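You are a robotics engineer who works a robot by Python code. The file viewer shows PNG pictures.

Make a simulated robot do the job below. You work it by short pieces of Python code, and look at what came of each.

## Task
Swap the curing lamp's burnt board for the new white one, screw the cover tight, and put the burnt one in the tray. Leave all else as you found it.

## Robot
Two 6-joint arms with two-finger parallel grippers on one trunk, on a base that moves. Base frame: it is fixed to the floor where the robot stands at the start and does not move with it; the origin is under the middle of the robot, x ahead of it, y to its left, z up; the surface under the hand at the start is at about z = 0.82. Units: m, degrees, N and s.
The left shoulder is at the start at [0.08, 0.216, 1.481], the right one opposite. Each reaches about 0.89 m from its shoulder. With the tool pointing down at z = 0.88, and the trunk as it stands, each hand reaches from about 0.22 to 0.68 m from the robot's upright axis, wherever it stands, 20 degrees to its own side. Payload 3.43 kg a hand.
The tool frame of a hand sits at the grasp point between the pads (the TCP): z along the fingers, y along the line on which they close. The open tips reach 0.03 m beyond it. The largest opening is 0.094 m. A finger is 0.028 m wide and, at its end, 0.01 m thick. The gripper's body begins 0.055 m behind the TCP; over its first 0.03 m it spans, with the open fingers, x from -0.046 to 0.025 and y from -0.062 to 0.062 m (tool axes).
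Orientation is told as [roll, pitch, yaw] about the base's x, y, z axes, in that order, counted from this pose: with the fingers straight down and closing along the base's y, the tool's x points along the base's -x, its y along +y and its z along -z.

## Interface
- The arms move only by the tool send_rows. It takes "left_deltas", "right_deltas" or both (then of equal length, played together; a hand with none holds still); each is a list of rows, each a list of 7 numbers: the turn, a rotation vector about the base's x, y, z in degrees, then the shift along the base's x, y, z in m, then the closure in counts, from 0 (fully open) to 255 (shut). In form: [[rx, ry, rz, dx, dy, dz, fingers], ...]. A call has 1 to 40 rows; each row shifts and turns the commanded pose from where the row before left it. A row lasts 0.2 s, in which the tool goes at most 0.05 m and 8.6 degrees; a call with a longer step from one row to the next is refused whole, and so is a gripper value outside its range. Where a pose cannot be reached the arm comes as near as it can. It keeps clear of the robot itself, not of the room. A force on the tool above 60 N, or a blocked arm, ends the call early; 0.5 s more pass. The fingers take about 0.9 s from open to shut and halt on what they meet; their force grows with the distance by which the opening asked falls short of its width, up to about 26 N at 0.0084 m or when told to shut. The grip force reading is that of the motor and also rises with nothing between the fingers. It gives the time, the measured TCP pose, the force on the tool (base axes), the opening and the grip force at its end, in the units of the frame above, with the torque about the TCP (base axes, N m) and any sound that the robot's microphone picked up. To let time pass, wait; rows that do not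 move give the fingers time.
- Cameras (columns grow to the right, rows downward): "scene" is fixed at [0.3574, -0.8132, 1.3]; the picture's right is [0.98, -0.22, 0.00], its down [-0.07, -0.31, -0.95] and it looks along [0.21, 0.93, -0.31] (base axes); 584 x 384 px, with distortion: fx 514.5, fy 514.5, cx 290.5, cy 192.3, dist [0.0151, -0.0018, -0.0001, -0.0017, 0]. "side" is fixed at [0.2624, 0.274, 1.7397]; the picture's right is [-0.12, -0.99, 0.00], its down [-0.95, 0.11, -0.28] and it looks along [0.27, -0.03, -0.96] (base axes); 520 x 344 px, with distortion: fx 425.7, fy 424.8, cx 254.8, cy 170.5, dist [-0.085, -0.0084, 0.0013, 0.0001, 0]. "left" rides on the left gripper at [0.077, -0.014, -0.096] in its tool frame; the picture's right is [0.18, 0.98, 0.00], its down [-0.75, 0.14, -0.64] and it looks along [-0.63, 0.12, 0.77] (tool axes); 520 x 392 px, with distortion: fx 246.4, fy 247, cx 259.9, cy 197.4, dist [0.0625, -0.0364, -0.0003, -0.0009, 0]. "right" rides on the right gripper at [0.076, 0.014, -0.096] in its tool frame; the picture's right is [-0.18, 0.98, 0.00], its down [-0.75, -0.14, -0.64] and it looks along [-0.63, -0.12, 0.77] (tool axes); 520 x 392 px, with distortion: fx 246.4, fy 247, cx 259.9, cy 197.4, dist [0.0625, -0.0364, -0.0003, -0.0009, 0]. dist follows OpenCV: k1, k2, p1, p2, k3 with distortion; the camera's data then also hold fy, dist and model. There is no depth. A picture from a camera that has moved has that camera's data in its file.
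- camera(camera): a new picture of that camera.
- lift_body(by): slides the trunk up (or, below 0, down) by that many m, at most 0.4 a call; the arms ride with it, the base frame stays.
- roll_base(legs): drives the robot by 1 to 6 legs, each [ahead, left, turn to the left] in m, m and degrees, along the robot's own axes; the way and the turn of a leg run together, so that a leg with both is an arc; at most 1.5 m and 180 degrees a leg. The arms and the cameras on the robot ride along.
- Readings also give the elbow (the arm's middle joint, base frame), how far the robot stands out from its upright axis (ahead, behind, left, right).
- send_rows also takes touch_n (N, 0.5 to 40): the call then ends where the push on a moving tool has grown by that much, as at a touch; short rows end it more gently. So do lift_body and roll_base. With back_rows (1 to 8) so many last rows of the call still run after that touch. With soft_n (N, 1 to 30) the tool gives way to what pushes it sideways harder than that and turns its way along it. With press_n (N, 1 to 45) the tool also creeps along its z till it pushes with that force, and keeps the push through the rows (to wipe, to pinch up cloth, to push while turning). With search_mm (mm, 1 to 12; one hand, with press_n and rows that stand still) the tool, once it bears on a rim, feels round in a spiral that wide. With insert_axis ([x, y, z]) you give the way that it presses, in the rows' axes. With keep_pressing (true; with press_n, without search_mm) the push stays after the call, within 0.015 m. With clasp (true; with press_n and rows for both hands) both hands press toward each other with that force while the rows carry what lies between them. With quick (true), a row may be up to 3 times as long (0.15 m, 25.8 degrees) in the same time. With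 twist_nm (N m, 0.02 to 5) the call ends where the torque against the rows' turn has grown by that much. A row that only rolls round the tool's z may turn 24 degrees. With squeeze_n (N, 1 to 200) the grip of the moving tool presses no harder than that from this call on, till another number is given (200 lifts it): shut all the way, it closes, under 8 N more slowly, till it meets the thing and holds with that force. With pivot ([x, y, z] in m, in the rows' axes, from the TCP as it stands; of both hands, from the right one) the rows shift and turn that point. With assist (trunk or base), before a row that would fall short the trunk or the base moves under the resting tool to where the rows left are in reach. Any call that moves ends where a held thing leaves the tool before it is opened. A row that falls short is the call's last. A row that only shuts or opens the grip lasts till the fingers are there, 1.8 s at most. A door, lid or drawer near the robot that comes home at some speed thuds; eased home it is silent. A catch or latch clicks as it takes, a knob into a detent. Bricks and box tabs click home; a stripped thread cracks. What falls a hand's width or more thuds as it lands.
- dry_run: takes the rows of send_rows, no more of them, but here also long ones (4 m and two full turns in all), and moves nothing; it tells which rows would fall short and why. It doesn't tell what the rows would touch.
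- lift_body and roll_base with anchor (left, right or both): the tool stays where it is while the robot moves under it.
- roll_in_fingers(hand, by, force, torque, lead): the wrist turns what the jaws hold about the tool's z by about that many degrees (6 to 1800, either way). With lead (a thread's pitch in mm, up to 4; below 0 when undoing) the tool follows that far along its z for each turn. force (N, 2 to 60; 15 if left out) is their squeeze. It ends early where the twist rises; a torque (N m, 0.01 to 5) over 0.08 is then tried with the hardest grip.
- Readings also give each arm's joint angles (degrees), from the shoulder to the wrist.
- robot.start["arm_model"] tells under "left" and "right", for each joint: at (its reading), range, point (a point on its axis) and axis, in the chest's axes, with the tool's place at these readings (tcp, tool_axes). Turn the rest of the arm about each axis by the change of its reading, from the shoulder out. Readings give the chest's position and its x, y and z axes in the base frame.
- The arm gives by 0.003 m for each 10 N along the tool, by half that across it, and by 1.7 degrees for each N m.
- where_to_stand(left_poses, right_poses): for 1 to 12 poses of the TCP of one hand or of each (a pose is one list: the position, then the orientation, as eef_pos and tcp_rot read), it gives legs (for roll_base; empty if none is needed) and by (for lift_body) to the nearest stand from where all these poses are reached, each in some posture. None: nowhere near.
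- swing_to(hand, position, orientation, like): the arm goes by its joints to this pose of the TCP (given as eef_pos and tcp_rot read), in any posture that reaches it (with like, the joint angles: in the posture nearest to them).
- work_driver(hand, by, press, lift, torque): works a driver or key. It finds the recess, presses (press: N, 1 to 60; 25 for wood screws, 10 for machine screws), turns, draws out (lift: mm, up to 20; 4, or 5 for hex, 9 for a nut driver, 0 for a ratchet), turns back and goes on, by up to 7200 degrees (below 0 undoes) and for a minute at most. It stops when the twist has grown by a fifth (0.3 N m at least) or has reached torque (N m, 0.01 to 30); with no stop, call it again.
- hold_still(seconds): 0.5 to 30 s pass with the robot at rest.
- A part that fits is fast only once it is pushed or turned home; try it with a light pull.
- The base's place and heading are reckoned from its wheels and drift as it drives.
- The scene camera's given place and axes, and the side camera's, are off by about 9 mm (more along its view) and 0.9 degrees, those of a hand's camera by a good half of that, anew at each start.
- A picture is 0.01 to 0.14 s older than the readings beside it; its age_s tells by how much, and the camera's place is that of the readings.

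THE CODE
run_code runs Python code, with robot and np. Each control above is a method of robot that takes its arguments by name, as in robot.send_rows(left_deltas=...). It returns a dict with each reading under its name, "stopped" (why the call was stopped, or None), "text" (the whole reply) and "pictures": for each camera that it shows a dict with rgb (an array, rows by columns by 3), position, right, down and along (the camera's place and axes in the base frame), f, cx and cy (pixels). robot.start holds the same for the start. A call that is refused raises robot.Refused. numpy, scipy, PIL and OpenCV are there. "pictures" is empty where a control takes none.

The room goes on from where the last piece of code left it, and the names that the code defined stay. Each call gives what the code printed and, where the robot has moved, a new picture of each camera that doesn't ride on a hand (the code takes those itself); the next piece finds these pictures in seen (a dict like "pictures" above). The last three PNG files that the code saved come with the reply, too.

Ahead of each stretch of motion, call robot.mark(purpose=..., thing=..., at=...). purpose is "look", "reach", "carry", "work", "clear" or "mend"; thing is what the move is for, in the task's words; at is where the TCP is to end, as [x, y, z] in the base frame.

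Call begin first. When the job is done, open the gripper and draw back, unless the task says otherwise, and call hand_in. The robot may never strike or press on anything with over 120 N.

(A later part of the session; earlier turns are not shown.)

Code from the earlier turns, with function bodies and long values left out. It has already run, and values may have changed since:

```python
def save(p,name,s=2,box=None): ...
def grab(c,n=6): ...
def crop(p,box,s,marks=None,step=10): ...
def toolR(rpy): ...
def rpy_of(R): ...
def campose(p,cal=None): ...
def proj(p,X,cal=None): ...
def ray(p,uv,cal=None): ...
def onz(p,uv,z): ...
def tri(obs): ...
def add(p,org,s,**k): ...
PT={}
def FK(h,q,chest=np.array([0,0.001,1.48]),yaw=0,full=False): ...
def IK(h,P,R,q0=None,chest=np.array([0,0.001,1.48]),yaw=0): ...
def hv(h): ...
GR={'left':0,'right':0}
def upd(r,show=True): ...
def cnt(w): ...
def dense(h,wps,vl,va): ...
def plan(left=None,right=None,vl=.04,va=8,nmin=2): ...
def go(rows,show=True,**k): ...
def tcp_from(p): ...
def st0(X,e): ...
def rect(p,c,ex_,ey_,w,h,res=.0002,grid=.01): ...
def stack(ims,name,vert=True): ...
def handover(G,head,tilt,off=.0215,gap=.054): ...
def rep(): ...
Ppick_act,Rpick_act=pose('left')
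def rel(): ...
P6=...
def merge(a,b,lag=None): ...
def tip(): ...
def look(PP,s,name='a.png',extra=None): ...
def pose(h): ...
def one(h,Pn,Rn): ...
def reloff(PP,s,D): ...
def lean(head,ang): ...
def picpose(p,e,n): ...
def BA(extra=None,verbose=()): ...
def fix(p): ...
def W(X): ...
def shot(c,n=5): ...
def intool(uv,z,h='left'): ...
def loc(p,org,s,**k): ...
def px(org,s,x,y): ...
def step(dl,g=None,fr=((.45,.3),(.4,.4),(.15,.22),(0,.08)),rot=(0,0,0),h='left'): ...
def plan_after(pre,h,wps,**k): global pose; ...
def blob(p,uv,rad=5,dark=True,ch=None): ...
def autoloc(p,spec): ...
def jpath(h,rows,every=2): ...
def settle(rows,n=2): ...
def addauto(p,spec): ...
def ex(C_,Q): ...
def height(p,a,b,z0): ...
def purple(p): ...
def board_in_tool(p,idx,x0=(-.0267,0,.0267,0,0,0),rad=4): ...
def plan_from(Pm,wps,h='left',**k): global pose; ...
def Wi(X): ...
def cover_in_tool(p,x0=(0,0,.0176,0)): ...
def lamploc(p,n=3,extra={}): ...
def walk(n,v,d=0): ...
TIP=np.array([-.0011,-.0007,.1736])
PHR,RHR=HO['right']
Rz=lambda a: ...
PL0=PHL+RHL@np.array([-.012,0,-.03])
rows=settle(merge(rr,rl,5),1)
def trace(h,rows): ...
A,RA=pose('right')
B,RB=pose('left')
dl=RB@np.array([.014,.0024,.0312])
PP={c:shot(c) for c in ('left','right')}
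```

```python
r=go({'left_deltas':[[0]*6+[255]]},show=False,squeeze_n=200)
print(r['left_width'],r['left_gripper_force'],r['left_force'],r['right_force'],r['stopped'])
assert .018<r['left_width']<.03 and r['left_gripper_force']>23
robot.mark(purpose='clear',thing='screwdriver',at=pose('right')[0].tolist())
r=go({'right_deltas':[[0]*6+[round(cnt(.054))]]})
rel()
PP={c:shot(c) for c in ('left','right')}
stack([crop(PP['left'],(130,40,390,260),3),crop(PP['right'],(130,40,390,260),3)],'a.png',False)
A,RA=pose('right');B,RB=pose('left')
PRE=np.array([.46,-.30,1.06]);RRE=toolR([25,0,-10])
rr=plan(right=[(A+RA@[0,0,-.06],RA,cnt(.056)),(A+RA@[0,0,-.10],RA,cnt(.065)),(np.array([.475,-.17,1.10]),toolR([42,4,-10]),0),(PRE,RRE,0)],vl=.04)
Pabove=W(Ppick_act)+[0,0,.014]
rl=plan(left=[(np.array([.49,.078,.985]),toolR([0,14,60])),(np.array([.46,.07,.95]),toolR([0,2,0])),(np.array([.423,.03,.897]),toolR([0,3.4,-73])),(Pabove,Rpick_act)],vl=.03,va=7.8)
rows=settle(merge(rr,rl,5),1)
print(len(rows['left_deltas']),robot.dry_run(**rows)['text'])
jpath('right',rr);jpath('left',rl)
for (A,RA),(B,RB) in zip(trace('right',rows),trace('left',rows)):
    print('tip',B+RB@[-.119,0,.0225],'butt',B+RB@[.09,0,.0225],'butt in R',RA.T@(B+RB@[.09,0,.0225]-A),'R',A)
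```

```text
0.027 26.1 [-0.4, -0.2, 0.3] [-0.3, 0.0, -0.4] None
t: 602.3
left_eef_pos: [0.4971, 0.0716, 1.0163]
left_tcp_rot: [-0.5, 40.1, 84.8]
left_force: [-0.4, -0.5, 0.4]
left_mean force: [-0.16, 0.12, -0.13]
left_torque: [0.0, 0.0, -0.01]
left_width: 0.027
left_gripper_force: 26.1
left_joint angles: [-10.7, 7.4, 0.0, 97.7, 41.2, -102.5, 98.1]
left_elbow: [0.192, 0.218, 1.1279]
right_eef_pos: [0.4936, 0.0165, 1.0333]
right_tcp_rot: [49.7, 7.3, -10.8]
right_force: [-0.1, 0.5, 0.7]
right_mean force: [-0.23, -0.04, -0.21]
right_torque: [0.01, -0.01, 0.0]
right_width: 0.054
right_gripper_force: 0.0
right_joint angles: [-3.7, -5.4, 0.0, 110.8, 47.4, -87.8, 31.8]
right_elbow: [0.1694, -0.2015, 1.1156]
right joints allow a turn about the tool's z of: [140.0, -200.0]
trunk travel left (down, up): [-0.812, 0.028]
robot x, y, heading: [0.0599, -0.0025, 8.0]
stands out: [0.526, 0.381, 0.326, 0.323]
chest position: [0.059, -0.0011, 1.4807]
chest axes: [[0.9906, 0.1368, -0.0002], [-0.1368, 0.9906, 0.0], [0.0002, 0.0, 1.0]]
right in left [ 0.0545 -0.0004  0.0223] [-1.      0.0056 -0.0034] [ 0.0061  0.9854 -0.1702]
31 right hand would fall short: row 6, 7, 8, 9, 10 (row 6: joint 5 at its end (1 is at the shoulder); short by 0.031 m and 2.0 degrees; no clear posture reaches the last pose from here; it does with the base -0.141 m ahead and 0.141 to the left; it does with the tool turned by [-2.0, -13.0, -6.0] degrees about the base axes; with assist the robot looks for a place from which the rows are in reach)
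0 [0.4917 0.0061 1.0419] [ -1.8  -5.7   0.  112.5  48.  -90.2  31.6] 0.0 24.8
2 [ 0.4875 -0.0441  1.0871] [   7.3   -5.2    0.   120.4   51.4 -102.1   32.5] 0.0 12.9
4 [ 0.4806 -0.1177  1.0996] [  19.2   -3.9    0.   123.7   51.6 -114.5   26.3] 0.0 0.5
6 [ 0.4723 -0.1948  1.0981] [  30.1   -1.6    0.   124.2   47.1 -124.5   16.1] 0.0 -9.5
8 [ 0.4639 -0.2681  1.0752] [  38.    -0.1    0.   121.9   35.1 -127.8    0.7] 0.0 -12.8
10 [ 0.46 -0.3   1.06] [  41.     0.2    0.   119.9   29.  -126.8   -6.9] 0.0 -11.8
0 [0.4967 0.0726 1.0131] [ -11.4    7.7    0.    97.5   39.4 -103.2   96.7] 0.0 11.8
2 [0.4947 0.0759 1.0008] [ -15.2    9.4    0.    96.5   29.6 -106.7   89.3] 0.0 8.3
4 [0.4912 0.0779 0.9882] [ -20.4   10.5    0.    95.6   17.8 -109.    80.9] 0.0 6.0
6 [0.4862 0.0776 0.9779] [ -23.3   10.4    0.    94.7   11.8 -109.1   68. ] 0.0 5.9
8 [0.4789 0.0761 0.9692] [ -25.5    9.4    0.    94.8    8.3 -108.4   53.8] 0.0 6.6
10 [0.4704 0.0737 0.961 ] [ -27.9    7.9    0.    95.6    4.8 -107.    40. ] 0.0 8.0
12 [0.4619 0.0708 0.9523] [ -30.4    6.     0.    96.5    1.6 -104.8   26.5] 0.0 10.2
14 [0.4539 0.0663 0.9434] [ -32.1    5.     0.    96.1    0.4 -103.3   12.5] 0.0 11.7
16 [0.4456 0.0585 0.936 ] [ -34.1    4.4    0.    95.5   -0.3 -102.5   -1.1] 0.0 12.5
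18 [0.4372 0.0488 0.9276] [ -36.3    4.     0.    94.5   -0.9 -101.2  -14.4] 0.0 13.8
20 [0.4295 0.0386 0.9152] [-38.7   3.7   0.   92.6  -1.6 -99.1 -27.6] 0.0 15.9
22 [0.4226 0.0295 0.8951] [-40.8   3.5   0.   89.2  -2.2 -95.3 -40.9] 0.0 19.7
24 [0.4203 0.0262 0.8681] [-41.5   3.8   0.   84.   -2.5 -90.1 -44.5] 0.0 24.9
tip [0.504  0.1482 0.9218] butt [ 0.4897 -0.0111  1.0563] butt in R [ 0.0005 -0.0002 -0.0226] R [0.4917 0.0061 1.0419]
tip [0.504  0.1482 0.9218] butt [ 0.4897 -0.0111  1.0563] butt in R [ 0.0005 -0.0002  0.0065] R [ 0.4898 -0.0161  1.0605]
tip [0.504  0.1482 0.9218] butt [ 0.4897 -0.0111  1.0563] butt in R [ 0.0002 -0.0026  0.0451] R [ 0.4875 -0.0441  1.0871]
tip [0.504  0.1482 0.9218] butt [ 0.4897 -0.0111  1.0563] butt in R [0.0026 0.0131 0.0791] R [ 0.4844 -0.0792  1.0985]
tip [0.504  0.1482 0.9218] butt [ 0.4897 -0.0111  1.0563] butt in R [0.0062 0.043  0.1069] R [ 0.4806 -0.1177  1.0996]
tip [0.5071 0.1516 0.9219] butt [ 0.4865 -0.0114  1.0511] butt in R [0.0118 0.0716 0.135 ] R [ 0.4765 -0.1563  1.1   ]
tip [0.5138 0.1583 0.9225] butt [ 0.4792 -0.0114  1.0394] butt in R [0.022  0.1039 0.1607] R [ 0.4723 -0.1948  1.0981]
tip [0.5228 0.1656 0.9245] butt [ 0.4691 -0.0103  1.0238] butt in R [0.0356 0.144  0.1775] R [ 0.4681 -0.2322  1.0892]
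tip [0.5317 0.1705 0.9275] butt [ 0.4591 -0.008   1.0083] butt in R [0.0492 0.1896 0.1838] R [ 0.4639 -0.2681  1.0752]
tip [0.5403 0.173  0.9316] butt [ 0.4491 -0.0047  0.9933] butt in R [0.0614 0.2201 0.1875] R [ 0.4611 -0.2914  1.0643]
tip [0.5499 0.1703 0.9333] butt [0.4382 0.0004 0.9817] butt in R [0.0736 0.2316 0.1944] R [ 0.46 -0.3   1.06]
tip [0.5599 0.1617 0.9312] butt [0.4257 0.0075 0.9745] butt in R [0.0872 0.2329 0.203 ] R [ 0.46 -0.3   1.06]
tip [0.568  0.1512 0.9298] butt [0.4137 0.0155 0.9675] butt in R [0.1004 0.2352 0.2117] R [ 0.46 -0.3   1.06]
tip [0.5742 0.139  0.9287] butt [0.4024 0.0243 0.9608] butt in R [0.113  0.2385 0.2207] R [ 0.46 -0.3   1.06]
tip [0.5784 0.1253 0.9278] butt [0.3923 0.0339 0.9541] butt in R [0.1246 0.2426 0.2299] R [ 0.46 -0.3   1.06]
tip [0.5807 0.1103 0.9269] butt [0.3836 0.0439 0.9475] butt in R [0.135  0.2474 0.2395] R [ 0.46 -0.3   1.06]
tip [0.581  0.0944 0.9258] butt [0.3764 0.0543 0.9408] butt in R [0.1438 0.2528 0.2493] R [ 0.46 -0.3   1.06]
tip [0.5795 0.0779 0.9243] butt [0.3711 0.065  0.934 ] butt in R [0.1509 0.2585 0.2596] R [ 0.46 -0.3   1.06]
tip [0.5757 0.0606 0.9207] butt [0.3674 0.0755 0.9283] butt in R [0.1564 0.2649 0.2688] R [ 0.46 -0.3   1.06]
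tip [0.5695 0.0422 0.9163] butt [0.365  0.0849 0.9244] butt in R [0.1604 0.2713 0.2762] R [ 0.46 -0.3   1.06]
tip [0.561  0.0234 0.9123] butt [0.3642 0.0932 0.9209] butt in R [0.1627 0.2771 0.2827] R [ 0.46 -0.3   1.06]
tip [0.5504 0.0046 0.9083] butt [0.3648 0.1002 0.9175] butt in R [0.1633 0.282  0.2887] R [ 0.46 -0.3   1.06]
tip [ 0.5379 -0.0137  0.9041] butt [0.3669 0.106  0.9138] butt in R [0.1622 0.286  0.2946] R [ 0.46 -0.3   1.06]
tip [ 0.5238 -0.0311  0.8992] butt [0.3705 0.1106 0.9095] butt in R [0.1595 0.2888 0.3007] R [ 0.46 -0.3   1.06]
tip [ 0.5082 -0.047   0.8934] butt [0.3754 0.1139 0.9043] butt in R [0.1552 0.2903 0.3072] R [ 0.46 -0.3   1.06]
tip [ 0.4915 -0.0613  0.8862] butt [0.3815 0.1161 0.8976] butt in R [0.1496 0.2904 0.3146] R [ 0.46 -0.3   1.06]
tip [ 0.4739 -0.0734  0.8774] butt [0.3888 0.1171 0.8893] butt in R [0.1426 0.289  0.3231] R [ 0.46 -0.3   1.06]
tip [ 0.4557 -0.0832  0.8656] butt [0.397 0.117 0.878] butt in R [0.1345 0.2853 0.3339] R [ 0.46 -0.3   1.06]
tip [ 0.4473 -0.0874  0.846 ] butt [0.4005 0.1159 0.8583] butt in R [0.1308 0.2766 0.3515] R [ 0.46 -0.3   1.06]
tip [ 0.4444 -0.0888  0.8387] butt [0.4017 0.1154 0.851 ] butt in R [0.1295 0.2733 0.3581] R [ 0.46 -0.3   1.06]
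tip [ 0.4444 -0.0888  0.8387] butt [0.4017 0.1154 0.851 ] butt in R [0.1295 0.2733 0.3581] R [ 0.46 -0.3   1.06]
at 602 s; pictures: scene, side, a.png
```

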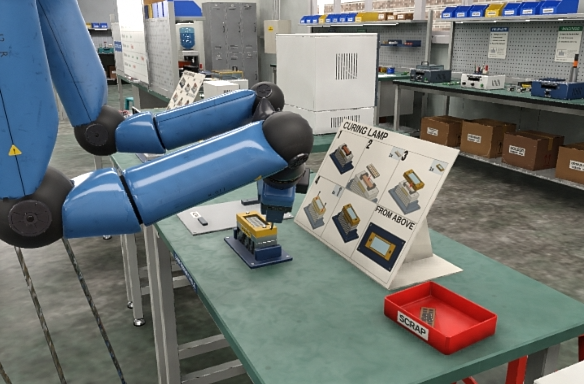

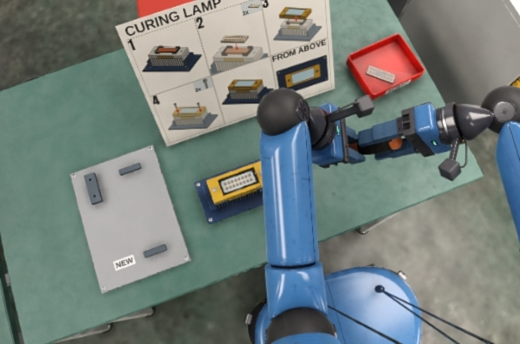

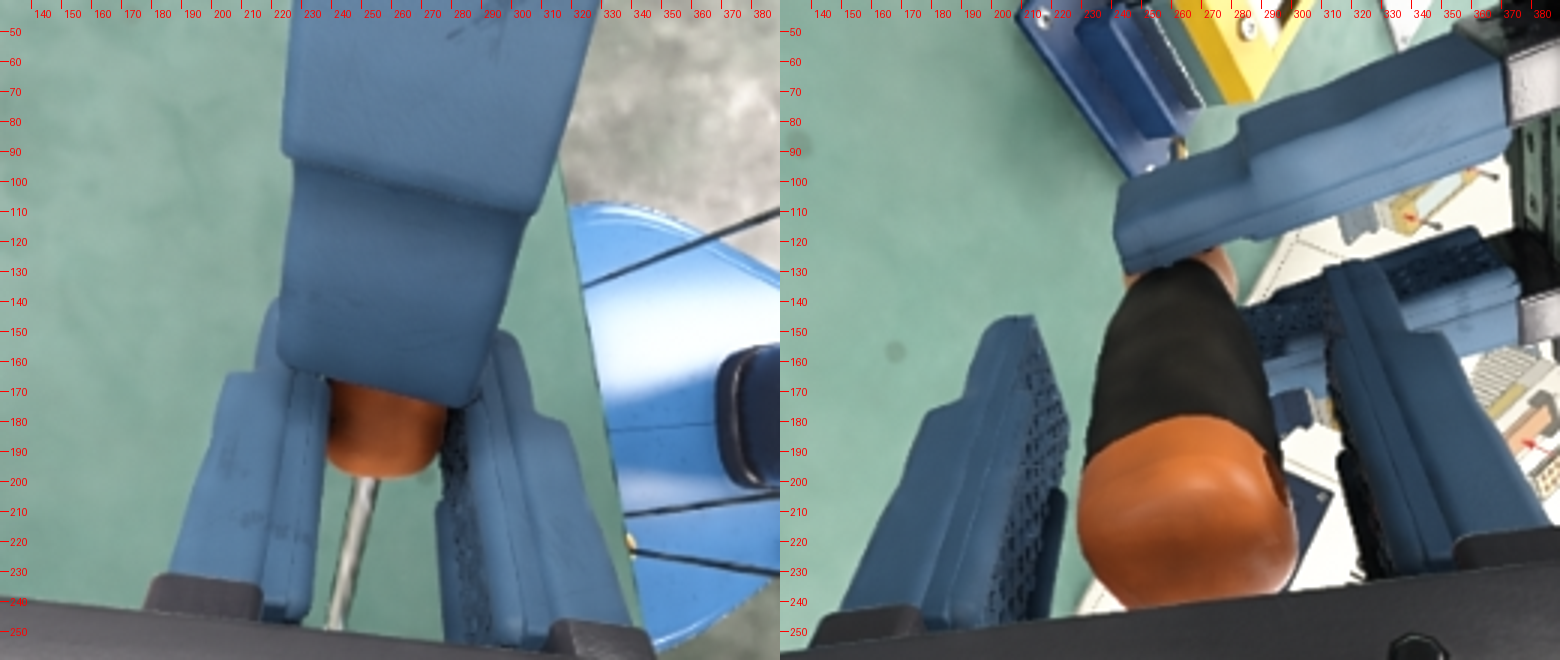

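```python
A,RA=pose('right');B,RB=pose('left')
PRE=np.array([.50,-.25,1.055]);RRE=toolR([35,-15,-8])
rr=plan(right=[(A+RA@[0,0,-.05],RA,cnt(.058)),(A+RA@[0,0,-.09],RA,cnt(.068)),(np.array([.49,-.15,1.09]),toolR([44,-3,-10]),0),(PRE,RRE,0)],vl=.036)
rows=settle(merge(rr,rl,4),1)
t=robot.dry_run(**rows)['text'];print(t)
jpath('right',rr)
assert 'every row' in t
robot.mark(purpose='carry',thing='screwdriver back to its place',at=Pabove.tolist())
r=go(rows)
PP={c:shot(c) for c in ('left','right','scene')};P80=PP
B,RB=pose('left')
stack([crop(PP['left'],(130,0,390,260),3),crop(PP['right'],(0,0,520,392),2)],'a.png',False)
u,v=proj(PP['scene'],B).round().astype(int)
stack([crop(PP['scene'],(u-50,v-40,u+50,v+60),8,proj(PP['scene'],np.array([B+RB@[-.119,0,.0225],PT['tip']])))],'b.png')
```

```text
every row is in reach
0 [0.4918 0.0077 1.0406] [ -2.1  -5.6   0.  112.3  47.9 -89.8  31.6] 0.0 25.2
2 [ 0.488  -0.0348  1.079 ] [  5.6  -5.5   0.  119.2  50.7 -99.9  32.3] 0.0 15.1
4 [ 0.4877 -0.096   1.091 ] [  15.7   -5.4    0.   122.9   50.4 -108.    24.6] 0.0 7.0
6 [ 0.4907 -0.1616  1.0891] [  25.8   -4.7    0.   123.8   47.9 -113.    12.2] 0.0 2.0
8 [ 0.4965 -0.2235  1.0688] [  34.3   -4.3    0.   121.3   42.9 -112.4   -3.1] 0.0 2.6
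10 [ 0.5   -0.25   1.055] [  37.7   -4.1    0.   119.    40.7 -110.4  -10.3] 0.0 4.6
t: 608.5
left_eef_pos: [0.4218, 0.025, 0.8685]
left_tcp_rot: [0.0, 3.4, -78.1]
left_force: [-0.2, -0.4, 0.9]
left_torque: [0.04, 0.03, 0.02]
left_width: 0.027
left_gripper_force: 25.9
left_joint angles: [-41.4, 4.0, 0.0, 84.2, -2.4, -90.6, -44.5]
left_elbow: [0.162, 0.1916, 1.1242]
right_eef_pos: [0.5037, -0.249, 1.0552]
right_tcp_rot: [34.8, -15.0, -7.7]
right_force: [0.2, -0.2, 0.1]
right_torque: [-0.02, -0.03, -0.01]
right_width: 0.0942
right_gripper_force: 0.1
right_joint angles: [37.3, -3.6, 0.0, 118.7, 40.6, -110.4, -10.2]
right_elbow: [0.1777, -0.2099, 1.1147]
left joints allow a turn about the tool's z of: [120.0, -210.0]
right joints allow a turn about the tool's z of: [180.0, -160.0]
trunk travel left (down, up): [-0.812, 0.028]
robot x, y, heading: [0.0599, -0.0025, 8.0]
stands out: [0.434, 0.381, 0.326, 0.471]
chest position: [0.059, -0.0011, 1.4807]
chest axes: [[0.9906, 0.1368, -0.0002], [-0.1368, 0.9906, 0.0], [0.0002, 0.0, 1.0]]
at 608 s; pictures: scene, side, a.png, b.png
```

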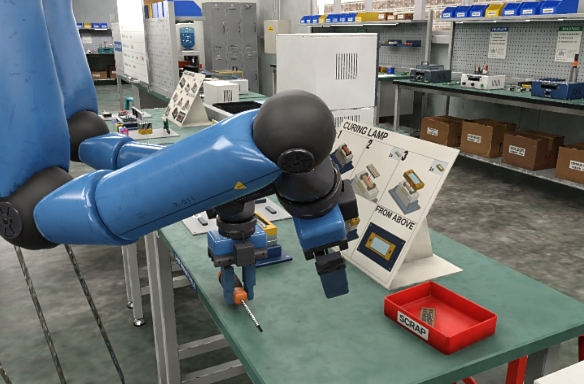

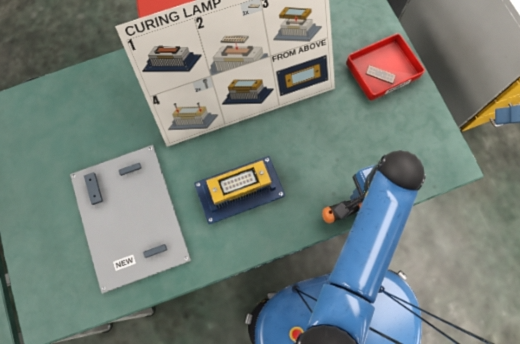

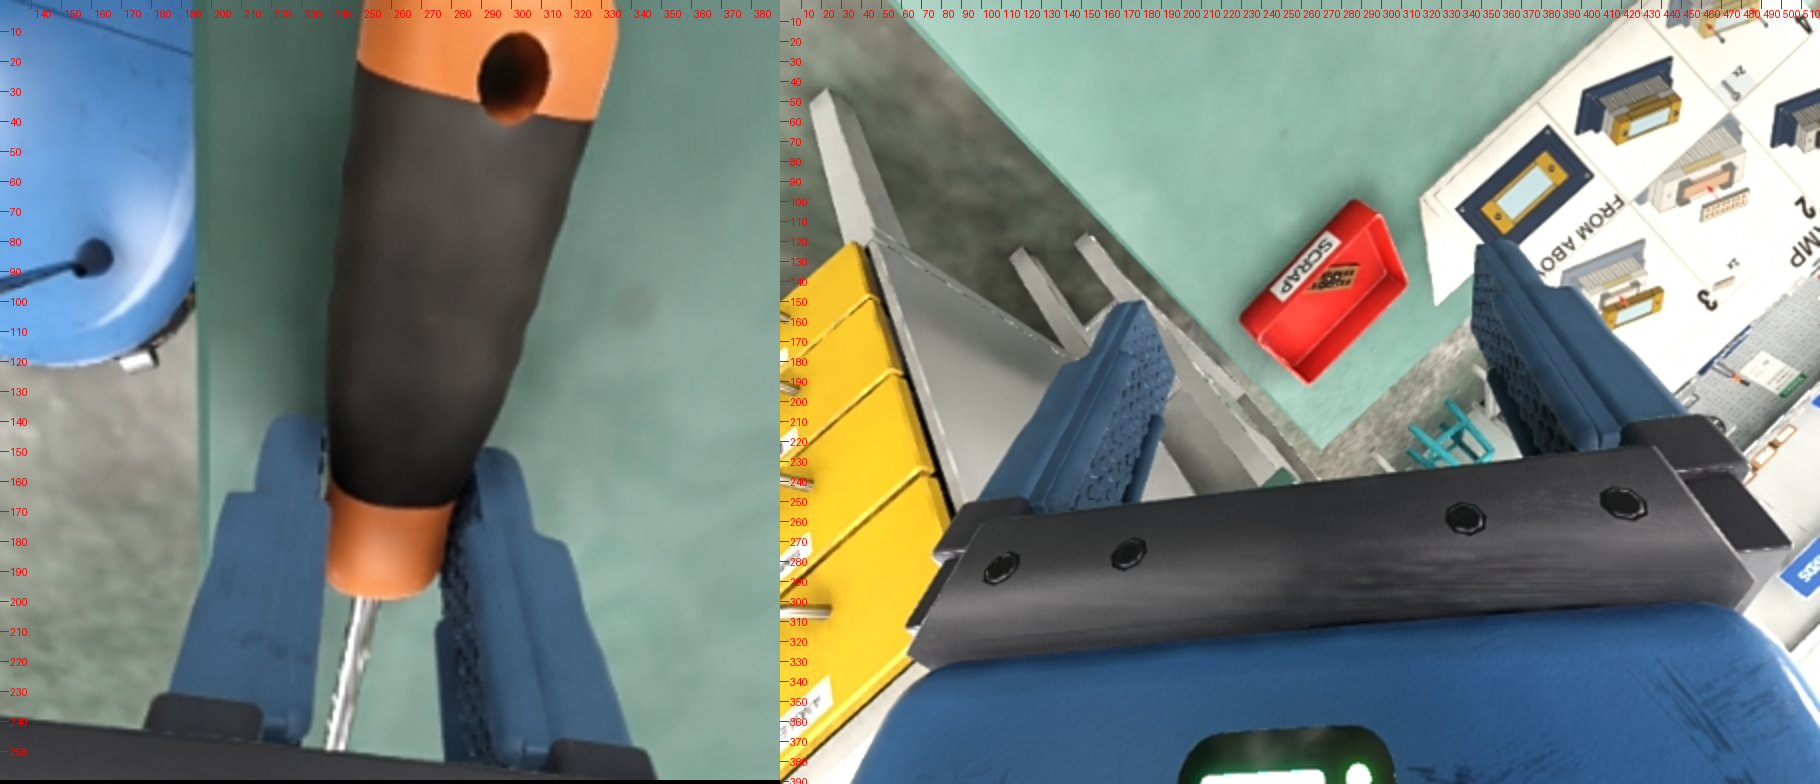

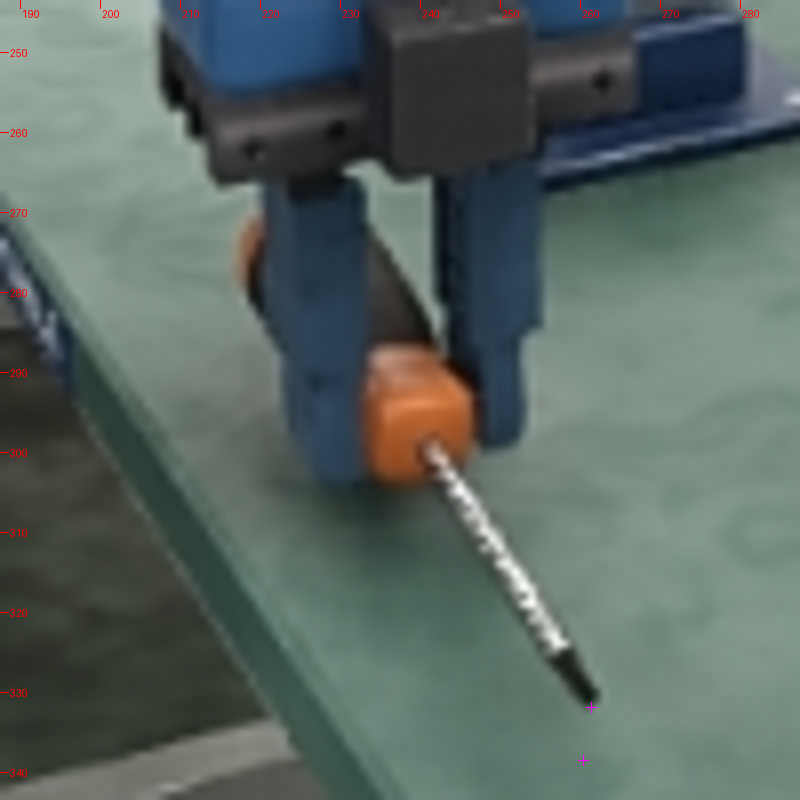

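```python
robot.mark(purpose='carry',thing='screwdriver back to its place',at=W(Ppick_act).tolist())
rows={'left_deltas':[[0,0,0,0,0,dz,255] for dz in (-.003,-.004,-.003,-.002,-.001,-.001,-.001,-.001,-.001)]}
r=go(rows,touch_n=2.5)
sc=shot('scene')
stack([crop(sc,(u-50,v-40,u+50,v+60),7),crop(robot.start['pictures']['scene'],(u-50,v-40,u+50,v+60),7)],'b.png',False)
```

```text
t: 610.4
left_eef_pos: [0.4203, 0.0278, 0.8557]
left_tcp_rot: [0.0, 3.4, -78.0]
left_force: [0.0, 0.1, 0.0]
left_torque: [0.02, 0.01, 0.01]
left_width: 0.027
left_gripper_force: 26.1
left_joint angles: [-41.1, 4.3, 0.0, 81.3, -2.3, -88.0, -44.6]
left_elbow: [0.1617, 0.1865, 1.12]
right_eef_pos: [0.5036, -0.2491, 1.0552]
right_tcp_rot: [34.9, -14.9, -7.7]
right_force: [0.0, -0.6, -0.6]
right_torque: [0.04, 0.02, -0.02]
right_width: 0.0942
right_gripper_force: 0.0
right_joint angles: [37.3, -3.6, 0.0, 118.7, 40.6, -110.4, -10.2]
right_elbow: [0.1777, -0.2099, 1.1147]
left joints allow a turn about the tool's z of: [120.0, -210.0]
trunk travel left (down, up): [-0.812, 0.028]
robot x, y, heading: [0.0599, -0.0025, 8.0]
stands out: [0.434, 0.381, 0.326, 0.472]
chest position: [0.0589, -0.0012, 1.4807]
chest axes: [[0.9906, 0.1368, -0.0002], [-0.1368, 0.9906, 0.0001], [0.0002, -0.0001, 1.0]]
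stopped in row 7 (left hand): the force on the tool changed by as much as was asked; the commanded pose now lies on the row's line, as far along as the tool got
at 610 s; pictures: scene, side, b.png
```

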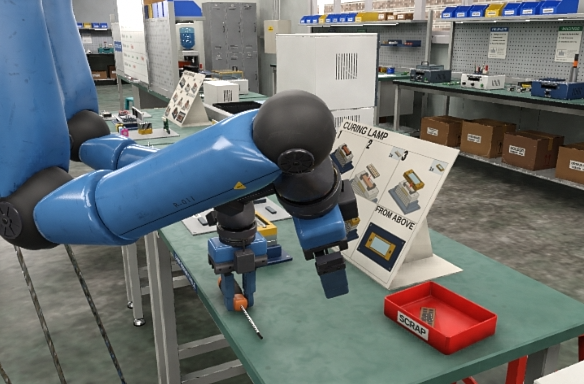

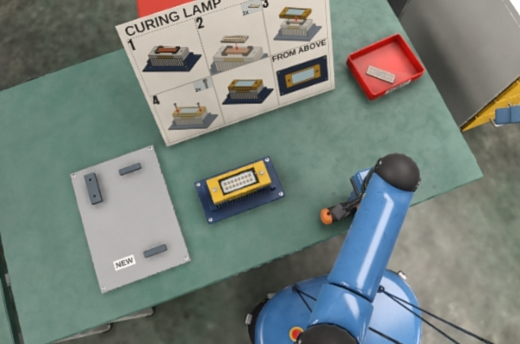

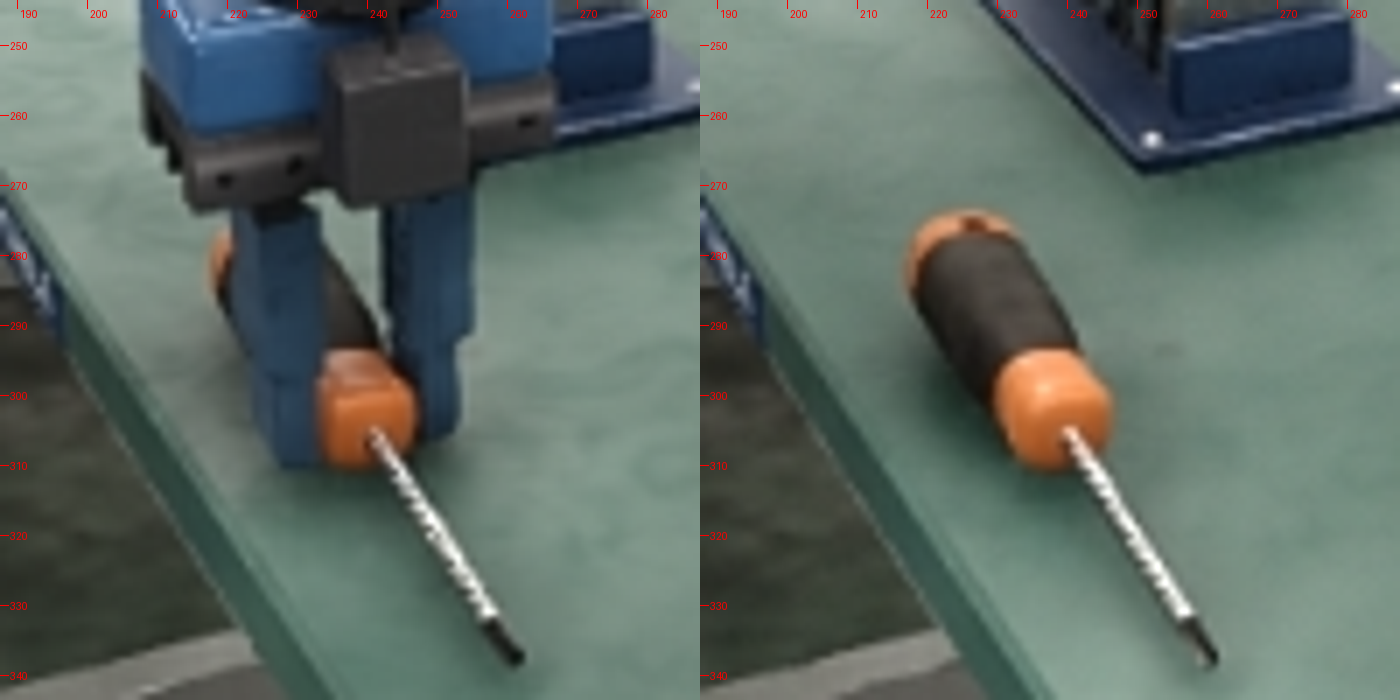

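```python
B,RB=pose('left')
PE=np.array([.44,.035,1.02]);RE=lean(-25,14)@RB
g1=round(cnt(.046))
robot.mark(purpose='clear',thing='screwdriver',at=PE.tolist())
GRs=GR['left'];GR['left']=g1
rl=plan(left=[(B+[0,0,.045],RB,cnt(.062)),(PE,RE,0)],vl=.032)
GR['left']=GRs
rows={'left_deltas':[[0]*6+[g1]]+rl['left_deltas']}
t=robot.dry_run(**rows)['text'];print(t);assert 'every row' in t
r=go(rows)
PP={c:shot(c) for c in ('left','right','scene','side')}
S0=robot.start['pictures']
stack([crop(PP['side'],(50,0,490,310),2),crop(S0['side'],(50,0,490,310),2)],'a.png',False)
stack([crop(PP['scene'],(160,110,520,384),2),crop(S0['scene'],(160,110,520,384),2)],'b.png',False)
stack([crop(PP['side'],(185,145,295,230),8),crop(PP['side'],(335,22,435,107),8)],'c.png',False)
```

```text
every row is in reach
t: 613.3
left_eef_pos: [0.4401, 0.0331, 1.0195]
left_tcp_rot: [11.4, -4.9, -78.3]
left_force: [-0.5, 1.1, -0.4]
left_torque: [-0.01, 0.01, -0.03]
left_width: 0.0922
left_gripper_force: 0.0
left_joint angles: [-39.9, 0.2, 0.0, 114.9, -4.4, -103.5, -47.3]
left_elbow: [0.1411, 0.2024, 1.118]
right_eef_pos: [0.5035, -0.249, 1.0553]
right_tcp_rot: [34.8, -15.0, -7.7]
right_force: [-0.3, 0.6, 0.9]
right_torque: [0.0, -0.01, 0.01]
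right_width: 0.0942
right_gripper_force: 0.0
right_joint angles: [37.3, -3.6, 0.0, 118.7, 40.6, -110.4, -10.2]
right_elbow: [0.1777, -0.2099, 1.1147]
left joints allow a turn about the tool's z of: [120.0, -220.0]
trunk travel left (down, up): [-0.812, 0.028]
robot x, y, heading: [0.0599, -0.0025, 8.0]
stands out: [0.446, 0.381, 0.326, 0.472]
chest position: [0.0588, -0.0012, 1.4807]
chest axes: [[0.9906, 0.1368, -0.0001], [-0.1368, 0.9906, 0.0], [0.0001, 0.0, 1.0]]
at 613 s; pictures: scene, side, a.png, b.png, c.png
```

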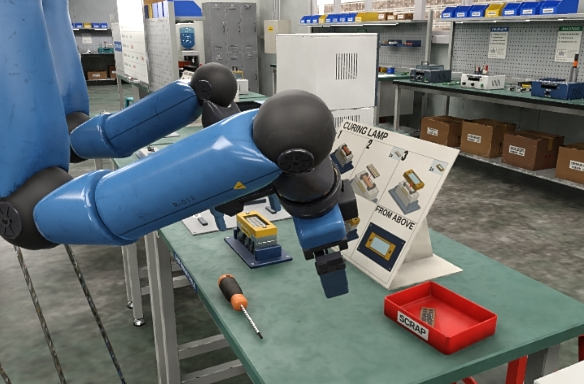

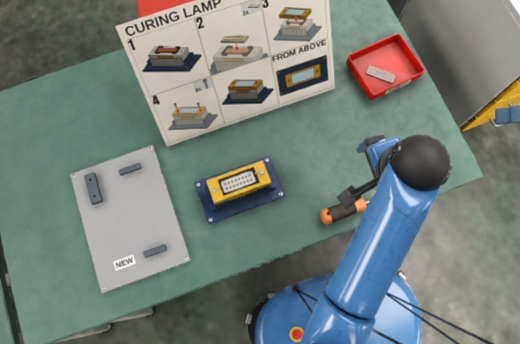

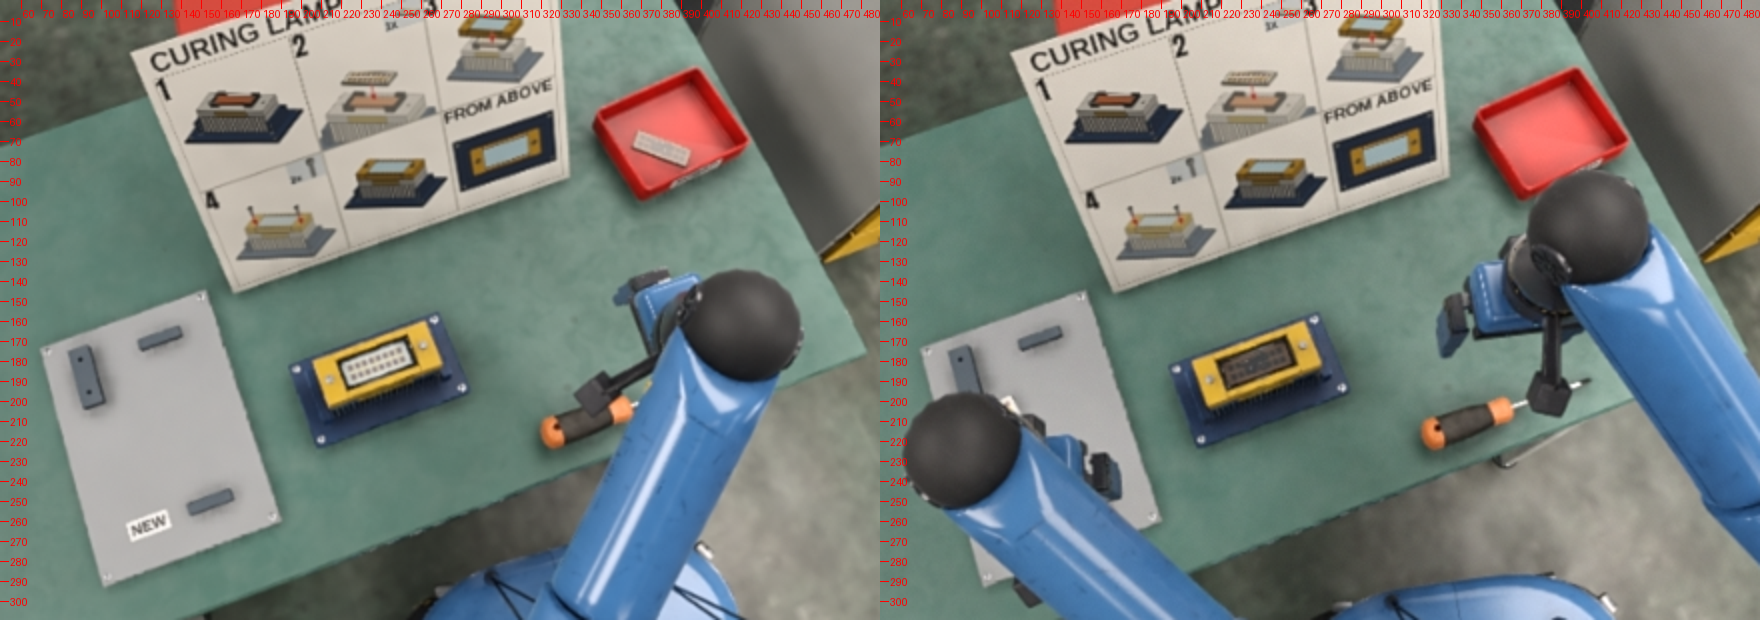

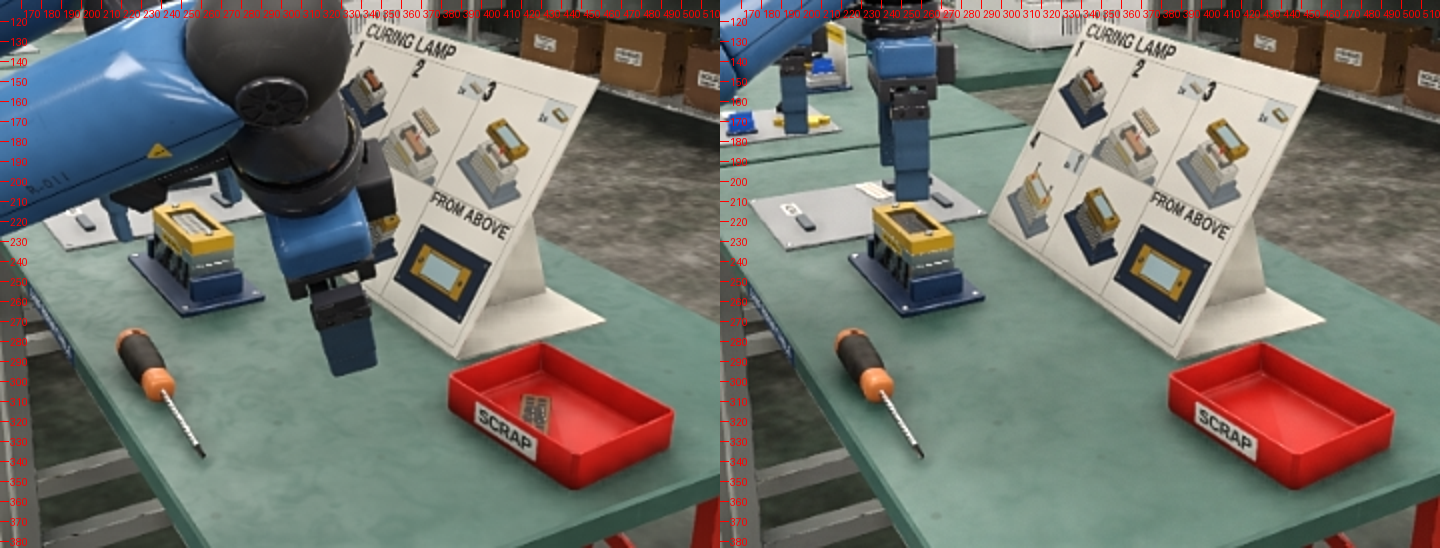

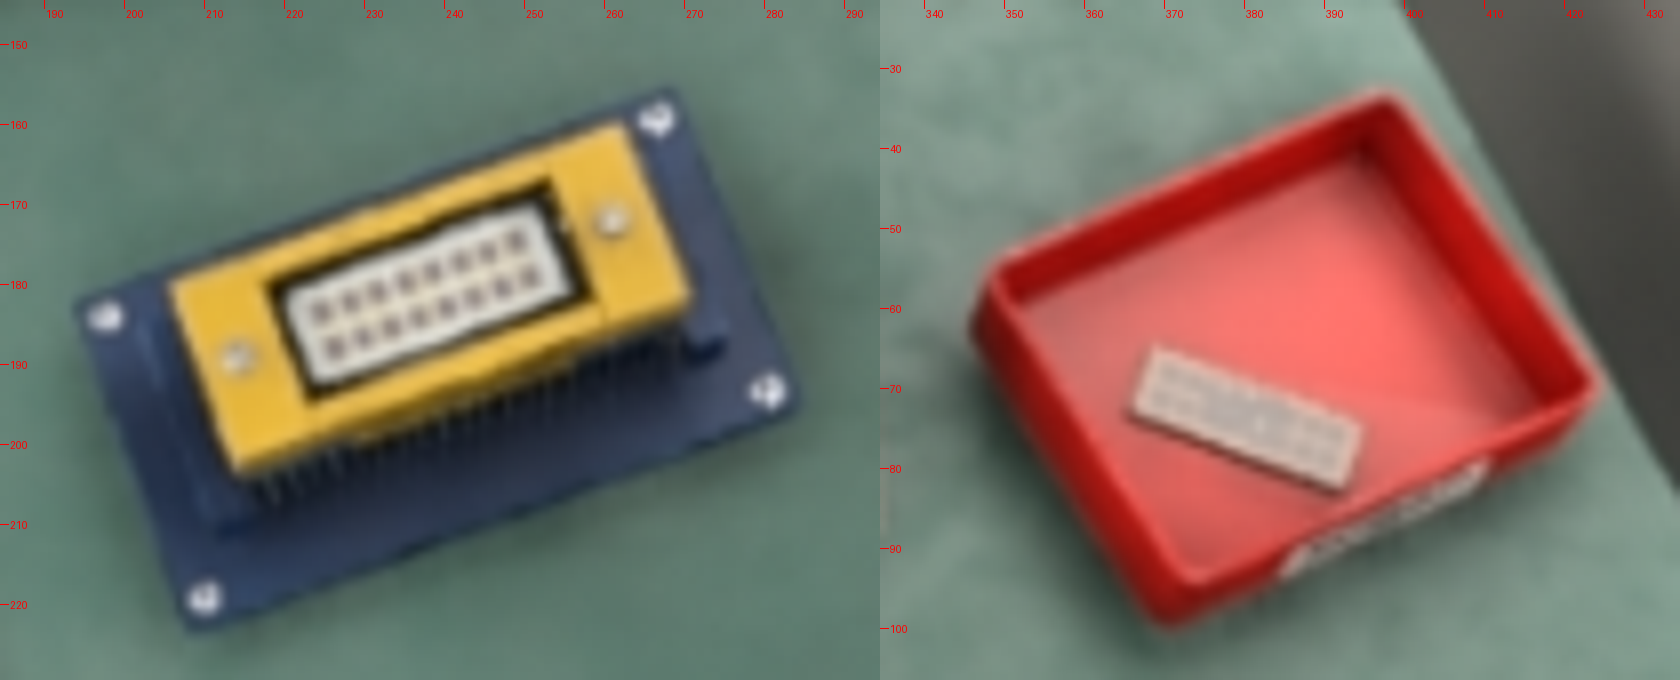

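Request:
hand_in()

```text
Handed in.
```

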